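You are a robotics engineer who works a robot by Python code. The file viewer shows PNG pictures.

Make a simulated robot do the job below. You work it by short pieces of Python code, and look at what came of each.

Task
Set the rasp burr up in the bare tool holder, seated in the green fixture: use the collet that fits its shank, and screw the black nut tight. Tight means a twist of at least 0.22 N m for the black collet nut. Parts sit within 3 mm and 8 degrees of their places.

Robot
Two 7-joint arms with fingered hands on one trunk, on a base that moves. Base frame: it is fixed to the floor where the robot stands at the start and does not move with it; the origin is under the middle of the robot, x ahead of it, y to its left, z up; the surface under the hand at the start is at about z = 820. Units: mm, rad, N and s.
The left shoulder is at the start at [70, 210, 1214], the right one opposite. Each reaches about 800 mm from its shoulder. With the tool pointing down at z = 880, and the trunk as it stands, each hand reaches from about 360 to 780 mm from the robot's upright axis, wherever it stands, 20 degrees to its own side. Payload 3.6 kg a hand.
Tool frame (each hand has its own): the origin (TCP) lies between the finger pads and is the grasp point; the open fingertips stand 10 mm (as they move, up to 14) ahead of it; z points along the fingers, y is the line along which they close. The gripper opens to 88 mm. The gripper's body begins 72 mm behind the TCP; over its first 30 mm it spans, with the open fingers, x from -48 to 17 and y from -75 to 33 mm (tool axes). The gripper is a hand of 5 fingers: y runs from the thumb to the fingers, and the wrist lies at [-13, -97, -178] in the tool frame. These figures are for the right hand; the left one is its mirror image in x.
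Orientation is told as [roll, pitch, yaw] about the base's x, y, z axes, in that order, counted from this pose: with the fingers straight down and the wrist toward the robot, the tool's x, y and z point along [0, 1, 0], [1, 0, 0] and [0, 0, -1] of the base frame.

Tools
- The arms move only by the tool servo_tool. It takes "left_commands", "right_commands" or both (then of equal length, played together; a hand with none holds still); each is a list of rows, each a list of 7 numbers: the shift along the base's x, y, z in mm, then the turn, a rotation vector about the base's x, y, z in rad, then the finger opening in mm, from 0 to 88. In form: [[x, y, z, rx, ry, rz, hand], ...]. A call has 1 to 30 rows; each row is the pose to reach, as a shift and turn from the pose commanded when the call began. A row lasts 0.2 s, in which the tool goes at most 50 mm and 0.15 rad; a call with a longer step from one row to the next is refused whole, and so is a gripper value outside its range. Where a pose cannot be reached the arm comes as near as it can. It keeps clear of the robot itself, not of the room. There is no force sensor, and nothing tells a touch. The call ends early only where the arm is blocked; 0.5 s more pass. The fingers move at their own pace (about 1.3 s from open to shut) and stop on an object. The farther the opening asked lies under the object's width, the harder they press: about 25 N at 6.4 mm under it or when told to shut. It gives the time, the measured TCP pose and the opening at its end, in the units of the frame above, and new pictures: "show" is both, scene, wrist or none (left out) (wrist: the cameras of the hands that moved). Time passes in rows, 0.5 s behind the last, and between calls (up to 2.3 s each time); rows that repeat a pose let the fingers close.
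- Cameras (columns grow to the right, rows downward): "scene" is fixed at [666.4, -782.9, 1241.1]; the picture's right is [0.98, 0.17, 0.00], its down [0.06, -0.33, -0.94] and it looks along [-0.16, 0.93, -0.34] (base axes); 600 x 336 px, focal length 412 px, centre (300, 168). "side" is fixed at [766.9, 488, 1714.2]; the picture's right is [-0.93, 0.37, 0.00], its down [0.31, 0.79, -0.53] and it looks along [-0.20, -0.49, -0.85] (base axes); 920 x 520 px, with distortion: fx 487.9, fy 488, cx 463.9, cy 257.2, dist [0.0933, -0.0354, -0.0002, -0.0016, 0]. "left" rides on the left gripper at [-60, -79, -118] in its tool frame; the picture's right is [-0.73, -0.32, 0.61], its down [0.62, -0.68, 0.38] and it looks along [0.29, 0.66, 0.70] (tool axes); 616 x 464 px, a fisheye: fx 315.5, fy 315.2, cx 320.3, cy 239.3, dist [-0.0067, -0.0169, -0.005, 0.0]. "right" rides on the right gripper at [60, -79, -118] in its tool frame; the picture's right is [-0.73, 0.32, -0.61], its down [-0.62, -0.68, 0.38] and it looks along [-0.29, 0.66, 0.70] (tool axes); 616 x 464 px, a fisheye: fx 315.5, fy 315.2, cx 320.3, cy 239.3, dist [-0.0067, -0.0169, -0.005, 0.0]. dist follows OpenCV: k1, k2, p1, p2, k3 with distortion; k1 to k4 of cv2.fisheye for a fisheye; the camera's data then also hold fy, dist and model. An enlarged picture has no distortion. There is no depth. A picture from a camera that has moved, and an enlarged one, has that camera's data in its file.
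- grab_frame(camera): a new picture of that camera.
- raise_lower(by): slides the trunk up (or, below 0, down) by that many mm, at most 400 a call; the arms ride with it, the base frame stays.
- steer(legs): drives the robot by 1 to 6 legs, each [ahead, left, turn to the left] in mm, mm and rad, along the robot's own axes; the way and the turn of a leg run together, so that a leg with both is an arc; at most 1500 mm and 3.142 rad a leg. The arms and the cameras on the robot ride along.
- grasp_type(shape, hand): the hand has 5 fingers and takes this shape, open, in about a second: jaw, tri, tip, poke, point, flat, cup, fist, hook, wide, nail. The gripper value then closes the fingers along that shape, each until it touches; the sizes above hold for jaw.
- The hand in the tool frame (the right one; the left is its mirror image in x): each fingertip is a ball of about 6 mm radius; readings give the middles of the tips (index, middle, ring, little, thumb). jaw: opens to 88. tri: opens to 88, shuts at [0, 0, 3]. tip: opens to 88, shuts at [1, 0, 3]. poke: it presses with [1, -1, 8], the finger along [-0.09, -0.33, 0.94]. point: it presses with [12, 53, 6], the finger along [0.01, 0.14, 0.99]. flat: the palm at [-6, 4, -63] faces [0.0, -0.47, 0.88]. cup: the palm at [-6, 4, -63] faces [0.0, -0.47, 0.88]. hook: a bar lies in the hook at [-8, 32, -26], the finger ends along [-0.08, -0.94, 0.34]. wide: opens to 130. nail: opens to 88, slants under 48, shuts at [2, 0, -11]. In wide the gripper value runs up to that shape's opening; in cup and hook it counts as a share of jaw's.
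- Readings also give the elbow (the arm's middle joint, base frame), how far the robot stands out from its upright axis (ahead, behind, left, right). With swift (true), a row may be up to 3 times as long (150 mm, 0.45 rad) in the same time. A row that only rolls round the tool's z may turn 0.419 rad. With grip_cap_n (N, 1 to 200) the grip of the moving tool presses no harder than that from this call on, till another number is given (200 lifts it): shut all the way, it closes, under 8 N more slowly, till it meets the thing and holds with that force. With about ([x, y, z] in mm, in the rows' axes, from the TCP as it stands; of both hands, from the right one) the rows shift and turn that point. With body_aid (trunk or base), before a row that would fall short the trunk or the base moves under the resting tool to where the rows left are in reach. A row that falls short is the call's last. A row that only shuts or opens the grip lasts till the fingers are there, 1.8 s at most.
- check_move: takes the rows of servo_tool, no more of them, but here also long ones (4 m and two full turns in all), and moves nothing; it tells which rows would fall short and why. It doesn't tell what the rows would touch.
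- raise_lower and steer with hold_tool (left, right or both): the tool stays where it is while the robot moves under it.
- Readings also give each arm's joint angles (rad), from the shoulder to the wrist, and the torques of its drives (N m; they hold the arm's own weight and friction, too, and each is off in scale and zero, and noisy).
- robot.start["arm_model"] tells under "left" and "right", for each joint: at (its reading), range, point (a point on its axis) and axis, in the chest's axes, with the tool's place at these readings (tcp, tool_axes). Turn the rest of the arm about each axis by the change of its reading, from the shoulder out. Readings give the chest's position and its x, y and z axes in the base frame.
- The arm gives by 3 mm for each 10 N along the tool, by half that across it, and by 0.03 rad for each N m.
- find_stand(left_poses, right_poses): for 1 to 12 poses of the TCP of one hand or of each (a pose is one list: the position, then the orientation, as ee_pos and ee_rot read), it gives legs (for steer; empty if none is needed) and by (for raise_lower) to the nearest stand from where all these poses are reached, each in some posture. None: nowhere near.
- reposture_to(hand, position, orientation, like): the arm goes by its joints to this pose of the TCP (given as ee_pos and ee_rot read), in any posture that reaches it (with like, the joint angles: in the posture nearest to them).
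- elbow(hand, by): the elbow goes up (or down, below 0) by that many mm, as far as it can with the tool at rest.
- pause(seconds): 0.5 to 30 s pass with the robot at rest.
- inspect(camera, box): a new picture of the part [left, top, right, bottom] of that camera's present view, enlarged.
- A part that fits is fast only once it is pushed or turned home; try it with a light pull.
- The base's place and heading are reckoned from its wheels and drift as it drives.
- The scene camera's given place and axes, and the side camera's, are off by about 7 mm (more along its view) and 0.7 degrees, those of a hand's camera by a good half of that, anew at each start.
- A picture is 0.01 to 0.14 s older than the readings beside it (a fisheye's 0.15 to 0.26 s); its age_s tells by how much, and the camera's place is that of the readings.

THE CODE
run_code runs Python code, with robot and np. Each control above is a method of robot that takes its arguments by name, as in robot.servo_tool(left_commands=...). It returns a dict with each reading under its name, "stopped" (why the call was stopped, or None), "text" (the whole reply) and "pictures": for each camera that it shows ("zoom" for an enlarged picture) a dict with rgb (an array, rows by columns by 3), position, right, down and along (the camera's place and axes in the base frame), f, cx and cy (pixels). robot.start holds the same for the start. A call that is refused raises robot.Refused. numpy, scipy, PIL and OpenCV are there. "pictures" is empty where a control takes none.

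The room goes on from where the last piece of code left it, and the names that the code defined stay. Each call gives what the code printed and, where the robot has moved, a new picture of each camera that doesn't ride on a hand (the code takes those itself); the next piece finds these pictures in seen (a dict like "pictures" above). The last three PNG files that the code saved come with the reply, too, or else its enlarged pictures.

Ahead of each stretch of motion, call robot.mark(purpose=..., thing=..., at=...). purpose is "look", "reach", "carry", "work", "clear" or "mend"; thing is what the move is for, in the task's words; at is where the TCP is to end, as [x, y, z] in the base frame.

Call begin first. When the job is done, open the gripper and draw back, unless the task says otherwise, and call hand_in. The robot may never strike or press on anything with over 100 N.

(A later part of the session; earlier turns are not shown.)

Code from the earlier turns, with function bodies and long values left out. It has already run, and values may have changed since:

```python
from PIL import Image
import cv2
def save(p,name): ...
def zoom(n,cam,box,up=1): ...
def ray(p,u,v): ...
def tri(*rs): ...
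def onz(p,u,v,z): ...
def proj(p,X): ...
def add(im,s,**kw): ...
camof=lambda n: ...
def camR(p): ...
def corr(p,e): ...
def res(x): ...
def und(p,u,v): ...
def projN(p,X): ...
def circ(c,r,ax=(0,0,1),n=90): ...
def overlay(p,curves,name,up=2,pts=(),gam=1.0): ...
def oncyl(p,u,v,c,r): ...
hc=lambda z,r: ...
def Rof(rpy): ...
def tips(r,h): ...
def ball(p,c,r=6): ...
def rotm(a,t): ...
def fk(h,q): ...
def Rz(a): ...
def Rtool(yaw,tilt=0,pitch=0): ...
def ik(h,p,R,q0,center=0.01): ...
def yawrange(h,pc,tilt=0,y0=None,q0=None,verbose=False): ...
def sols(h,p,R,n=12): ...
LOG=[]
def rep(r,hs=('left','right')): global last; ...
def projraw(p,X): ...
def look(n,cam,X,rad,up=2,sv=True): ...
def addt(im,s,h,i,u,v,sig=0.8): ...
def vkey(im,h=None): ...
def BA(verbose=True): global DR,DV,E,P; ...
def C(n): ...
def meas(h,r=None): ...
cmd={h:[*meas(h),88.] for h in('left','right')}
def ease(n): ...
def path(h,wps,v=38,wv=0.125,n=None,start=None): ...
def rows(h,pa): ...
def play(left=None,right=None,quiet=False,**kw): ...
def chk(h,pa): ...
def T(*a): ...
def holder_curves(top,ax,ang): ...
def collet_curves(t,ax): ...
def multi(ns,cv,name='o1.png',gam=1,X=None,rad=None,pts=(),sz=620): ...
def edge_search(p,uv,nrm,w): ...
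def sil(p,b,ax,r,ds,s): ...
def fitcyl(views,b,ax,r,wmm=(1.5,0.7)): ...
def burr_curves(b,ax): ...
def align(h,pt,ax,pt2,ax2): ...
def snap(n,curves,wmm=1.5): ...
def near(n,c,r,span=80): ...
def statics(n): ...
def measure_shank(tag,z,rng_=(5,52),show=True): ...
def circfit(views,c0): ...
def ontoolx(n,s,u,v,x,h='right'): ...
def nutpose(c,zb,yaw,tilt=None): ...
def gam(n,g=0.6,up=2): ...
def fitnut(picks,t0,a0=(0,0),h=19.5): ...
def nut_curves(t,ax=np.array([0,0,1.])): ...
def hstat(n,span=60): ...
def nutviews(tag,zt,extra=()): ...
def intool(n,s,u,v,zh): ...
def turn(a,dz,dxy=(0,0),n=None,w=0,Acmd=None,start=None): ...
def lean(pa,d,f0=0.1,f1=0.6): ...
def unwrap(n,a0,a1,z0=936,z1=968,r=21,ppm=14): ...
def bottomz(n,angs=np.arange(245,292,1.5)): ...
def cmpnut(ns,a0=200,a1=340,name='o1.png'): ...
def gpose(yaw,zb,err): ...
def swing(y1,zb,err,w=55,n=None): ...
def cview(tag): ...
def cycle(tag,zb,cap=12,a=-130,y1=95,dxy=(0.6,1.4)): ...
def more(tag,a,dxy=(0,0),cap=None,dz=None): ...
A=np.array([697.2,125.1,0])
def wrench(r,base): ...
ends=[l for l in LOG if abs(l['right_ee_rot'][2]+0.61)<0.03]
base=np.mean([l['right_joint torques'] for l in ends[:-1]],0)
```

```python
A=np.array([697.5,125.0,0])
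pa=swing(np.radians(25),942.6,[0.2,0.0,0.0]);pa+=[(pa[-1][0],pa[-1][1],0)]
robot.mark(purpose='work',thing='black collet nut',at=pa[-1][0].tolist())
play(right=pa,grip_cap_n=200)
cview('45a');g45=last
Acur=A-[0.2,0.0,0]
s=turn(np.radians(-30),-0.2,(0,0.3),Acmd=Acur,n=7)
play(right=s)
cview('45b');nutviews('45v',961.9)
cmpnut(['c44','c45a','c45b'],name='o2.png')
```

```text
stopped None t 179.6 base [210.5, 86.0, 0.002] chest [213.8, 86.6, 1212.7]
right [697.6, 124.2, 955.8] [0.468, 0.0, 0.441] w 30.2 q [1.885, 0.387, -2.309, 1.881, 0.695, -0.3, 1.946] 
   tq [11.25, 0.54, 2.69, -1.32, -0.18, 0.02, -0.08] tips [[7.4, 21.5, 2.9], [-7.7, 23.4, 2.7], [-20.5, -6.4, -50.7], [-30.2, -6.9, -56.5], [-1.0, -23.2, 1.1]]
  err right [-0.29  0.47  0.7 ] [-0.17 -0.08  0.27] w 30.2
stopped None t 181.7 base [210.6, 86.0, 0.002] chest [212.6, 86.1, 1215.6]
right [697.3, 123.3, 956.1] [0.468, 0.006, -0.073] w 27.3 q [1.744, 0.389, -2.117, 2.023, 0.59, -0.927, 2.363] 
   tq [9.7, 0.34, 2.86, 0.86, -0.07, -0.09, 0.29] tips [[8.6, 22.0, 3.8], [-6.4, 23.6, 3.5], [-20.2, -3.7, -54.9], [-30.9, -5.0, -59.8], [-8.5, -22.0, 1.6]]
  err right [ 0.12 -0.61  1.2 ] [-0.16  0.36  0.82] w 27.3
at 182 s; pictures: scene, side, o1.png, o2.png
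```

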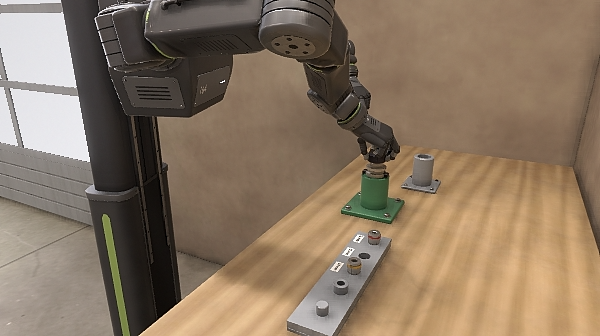

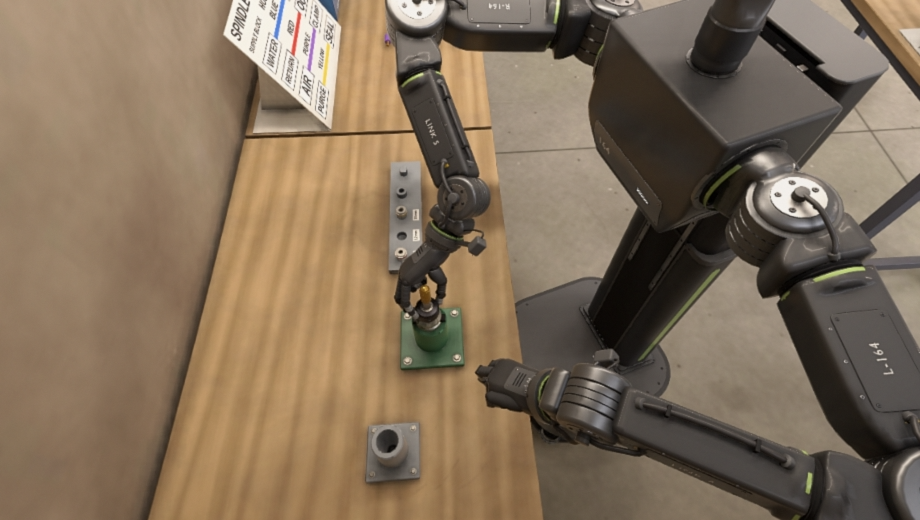

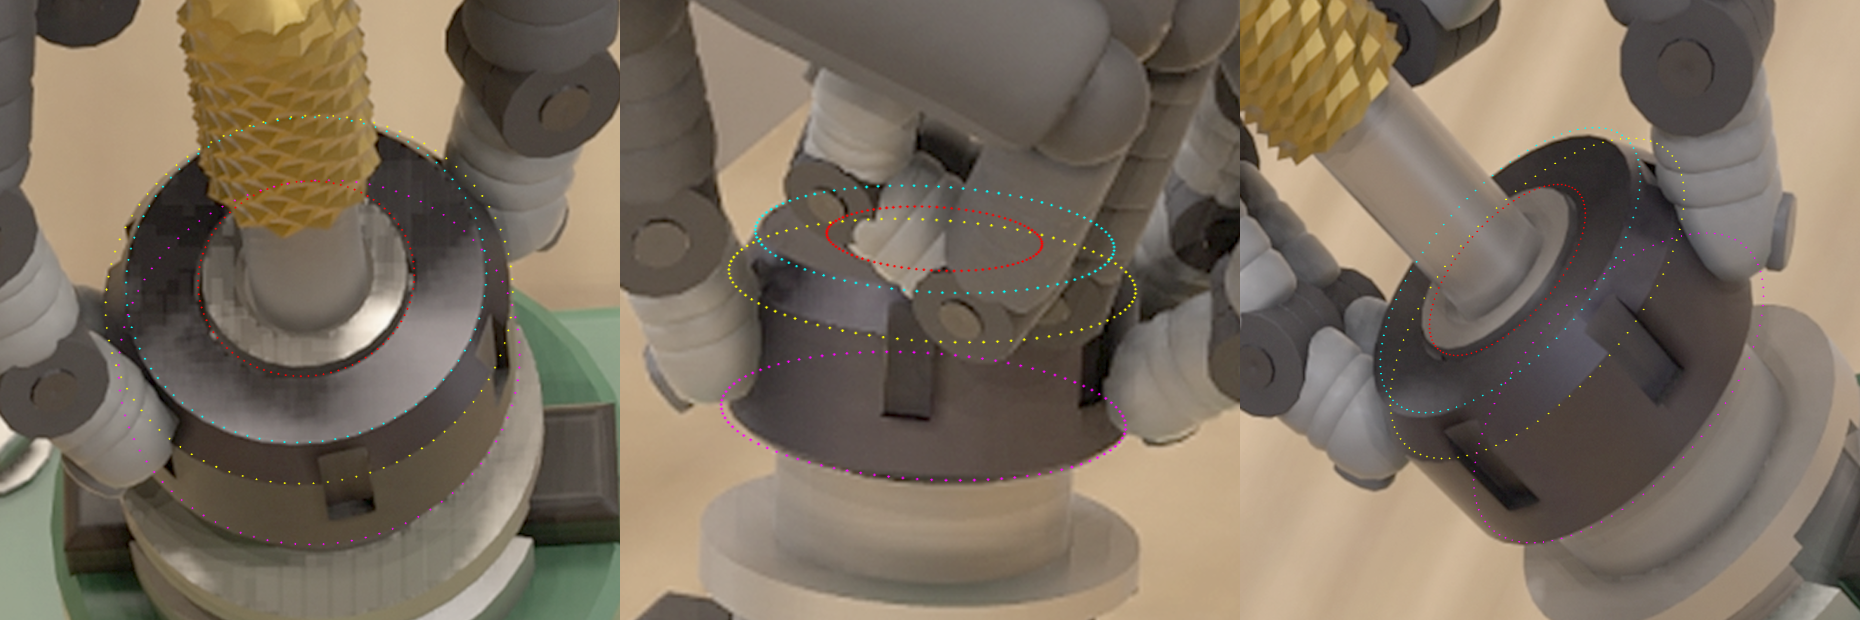

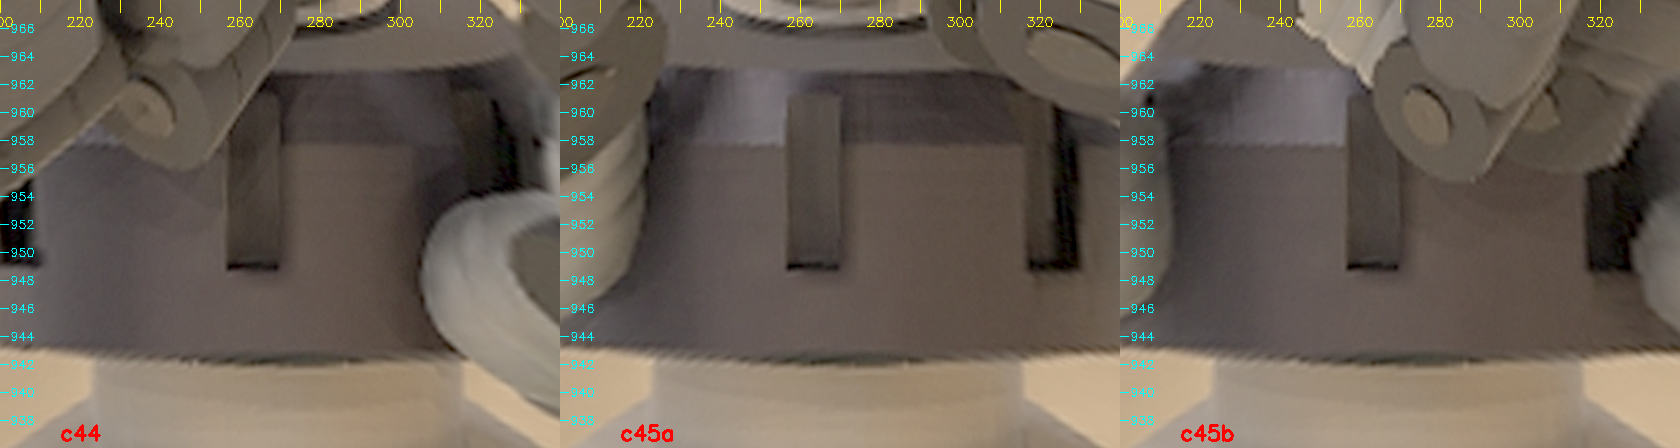

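```python
# gravity baseline of the wrist from all earlier free or lightly loaded readings of the right arm
def grav_feats(l):
    q=np.array(l['right_joint angles']);p,R,pts,axs=fk('right',q);g=np.array([0,0,1.]);F=np.zeros((7,8))
    segs=[(pts[3]-pts[1],0,3),(pts[5]-pts[3],0,5),(R[:,0]*100,0,7),(R[:,1]*100,0,7),(R[:,2]*100,0,7),(axs[6]*55,0,6)]
    for k,(v,i0,i1) in enumerate(segs):
        for i in range(i0,i1 if k!=1 else 4): F[i,k]=axs[i]@np.cross(v,g)/1000
    return F[:,:6]
fr=[l for l in LOG if 24<l['clock']<173 and not 50<l['clock']<51]
Fs=np.array([grav_feats(l) for l in fr]);Y=np.array([l['right_joint torques'] for l in fr])
def gbase(l):
    out=[]
    for i in range(7):
        M=np.c_[Fs[:,i],np.ones(len(fr))];c=np.linalg.solve(M.T@M+1e-6*np.eye(7),M.T@Y[:,i]);out.append(np.r_[grav_feats(l)[i],1]@c)
    return np.array(out)
for l in LOG[-12:]: 
    x,sd=wrench(l,gbase(l));print(l['clock'],round(l['right_ee_rot'][2],2),x)
print('by yaw lag',np.radians(0.82-0.05)/0.03)
```

```text
137.4 -0.61 [-0.28  0.22  0.54 -0.01 -0.04 -0.09]
144.5 1.66 [ 0.41  0.43  0.36 -0.04  0.01  0.1 ]
148.5 -0.09 [ 4.8   1.7   0.32 -0.    0.14  0.04]
150.1 -0.61 [ 3.23  2.16 -0.62 -0.1   0.05 -0.11]
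157.2 1.66 [ 0.32  0.42  0.21 -0.01  0.01  0.09]
160.1 0.44 [-1.16  0.17 -0.81 -0.02 -0.03 -0.11]
162.3 -0.35 [-1.13  1.38 -3.16  0.01 -0.03  0.08]
169.2 1.66 [ 1.01  0.15  0.04 -0.01  0.03  0.1 ]
172.7 0.09 [-1.16  0.28 -0.23  0.03 -0.04 -0.09]
174.6 -0.6 [-3.13 -2.3  -1.68 -0.01 -0.1  -0.33]
179.6 0.44 [ 1.65 -1.32 -0.49  0.06  0.14  0.09]
181.7 -0.07 [ 0.54  0.97 -3.05  0.06  0.01 -0.47]
by yaw lag 0.4479678413452112
at 182 s; pictures: none, as the robot has not moved
```

```python
p0,Rr,_=cmd['right']
pe=p0+np.array([-25,-150,75.])
pa=[(p0,Rr,62.)]+path('right',[(p0+np.array([-3,-42,18.]),Rr,72.),(pe,Rr,80.)],v=34,start=(p0,Rr,62.))
chk('right',pa)
print(len(pa),[np.round(a[0],1).tolist() for a in pa])
robot.mark(purpose='clear',thing='black collet nut',at=[float(x) for x in pe])
r=play(right=pa)
print(r['right_fingertips'])
```

```text
every row is in reach
right fingertips at the last pose, as now bent (base frame): [[695.0, -18.0, 1030.0], [696.0, -32.0, 1024.0], [664.0, -69.0, 1069.0], [662.0, -80.0, 1069.0], [650.0, -31.0, 1025.0]]
8 [[697.2, 123.9, 954.9], [696.5, 110.4, 960.4], [694.8, 88.1, 970.0], [691.7, 61.2, 982.7], [687.0, 33.0, 996.9], [681.3, 6.9, 1010.8], [675.8, -13.8, 1022.6], [672.2, -26.1, 1029.9]]
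stopped None t 185.4 base [210.5, 86.0, 0.002] chest [212.1, 85.5, 1212.2]
right [670.9, -26.2, 1031.1] [0.47, 0.004, -0.088] w 78.7 q [2.007, 0.988, -2.173, 2.347, 0.799, -0.829, 1.96] 
   tq [7.7, -1.48, 3.74, -0.16, -0.48, 0.18, -0.06] tips [[8.0, 45.5, 3.4], [-7.5, 44.9, 4.2], [-20.7, -6.2, -46.7], [-29.5, -6.7, -52.5], [0.0, -46.1, 1.6]]
  err right [-1.28 -0.11  1.2 ] [-0.05  0.23 -0.04] w 78.7
[[8.0, 45.5, 3.4], [-7.5, 44.9, 4.2], [-20.7, -6.2, -46.7], [-29.5, -6.7, -52.5], [0.0, -46.1, 1.6]]
at 185 s; pictures: scene, side
```

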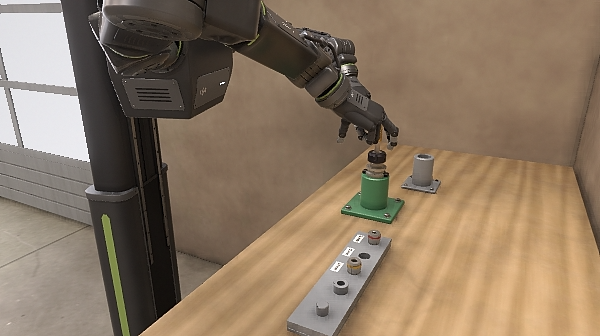

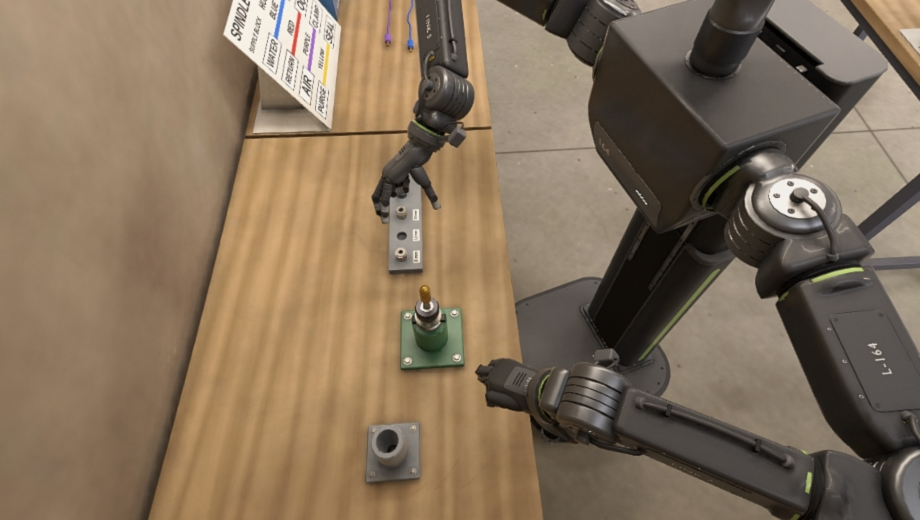

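```python
cview('fin')
cmpnut(['c45b','cfin'],name='o2.png')
X=np.array([697.3,125.1,950.])
ims=[]
for n,c in (('cF','scene'),('sF','side'),('lF','left'),('rF','right')):
    try:
        z=look(n,c,X,95,sv=False)
        im=z['rgb'];s=640/im.shape[0]
        ims.append(cv2.resize(np.ascontiguousarray(im),None,fx=s,fy=s,interpolation=cv2.INTER_CUBIC))
    except Exception as e: print(n,e)
Image.fromarray(np.hstack(ims[:2])).save('fin1.png')
Image.fromarray(np.hstack(ims[2:])).save('fin2.png')
```

```text
at 185 s; pictures: o2.png, fin2.png
```

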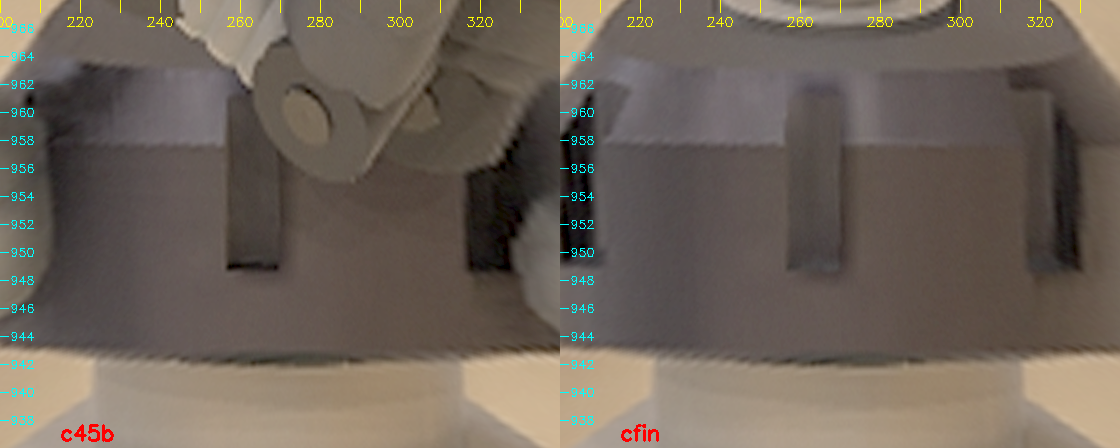

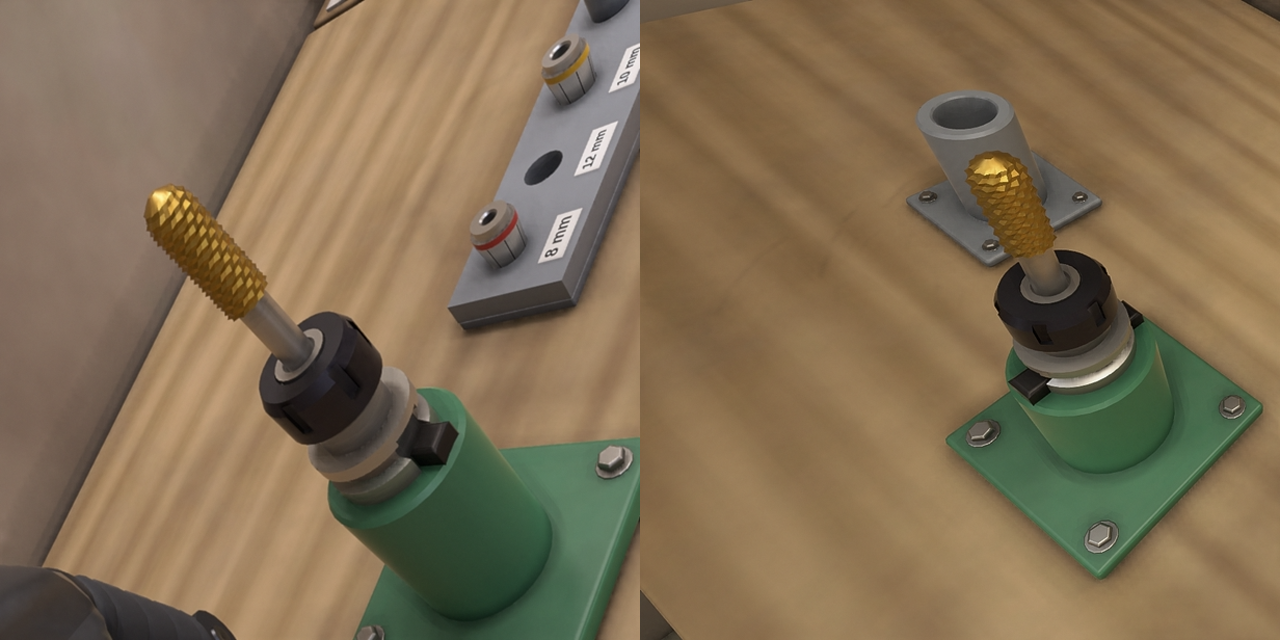

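View fin1.png

```text
The path fin1.png is not an absolute path, it should start with `/`. Maybe you meant /fin1.png?
```

```python
Image.fromarray(np.hstack(ims[:2])).save('fin3.png')
```

```text
at 185 s; pictures: none, as the robot has not moved
```

```python
import os
print([i.shape for i in ims], os.getcwd(), [ (f,os.path.getsize(f)) for f in ('fin1.png','fin2.png','fin3.png') if os.path.exists(f)])
Image.fromarray(ims[0]).resize((560,int(560*ims[0].shape[0]/ims[0].shape[1]))).save('fa.png')
Image.fromarray(ims[1]).resize((560,int(560*ims[1].shape[0]/ims[1].shape[1]))).save('fb.png')
```

```text
[(640, 1143, 3), (640, 1137, 3), (640, 640, 3), (640, 640, 3)] /workdir/runs/start0 [('fin1.png', 1244994), ('fin2.png', 850774), ('fin3.png', 1244994)]
at 185 s; pictures: fa.png, fb.png
```

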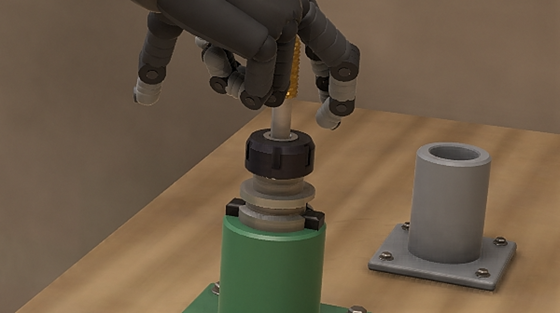

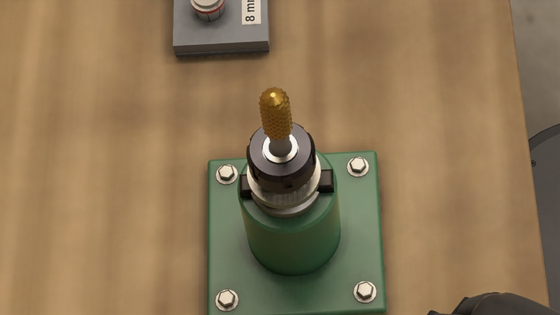

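Request:
hand_in()

```text
Handed in.
```

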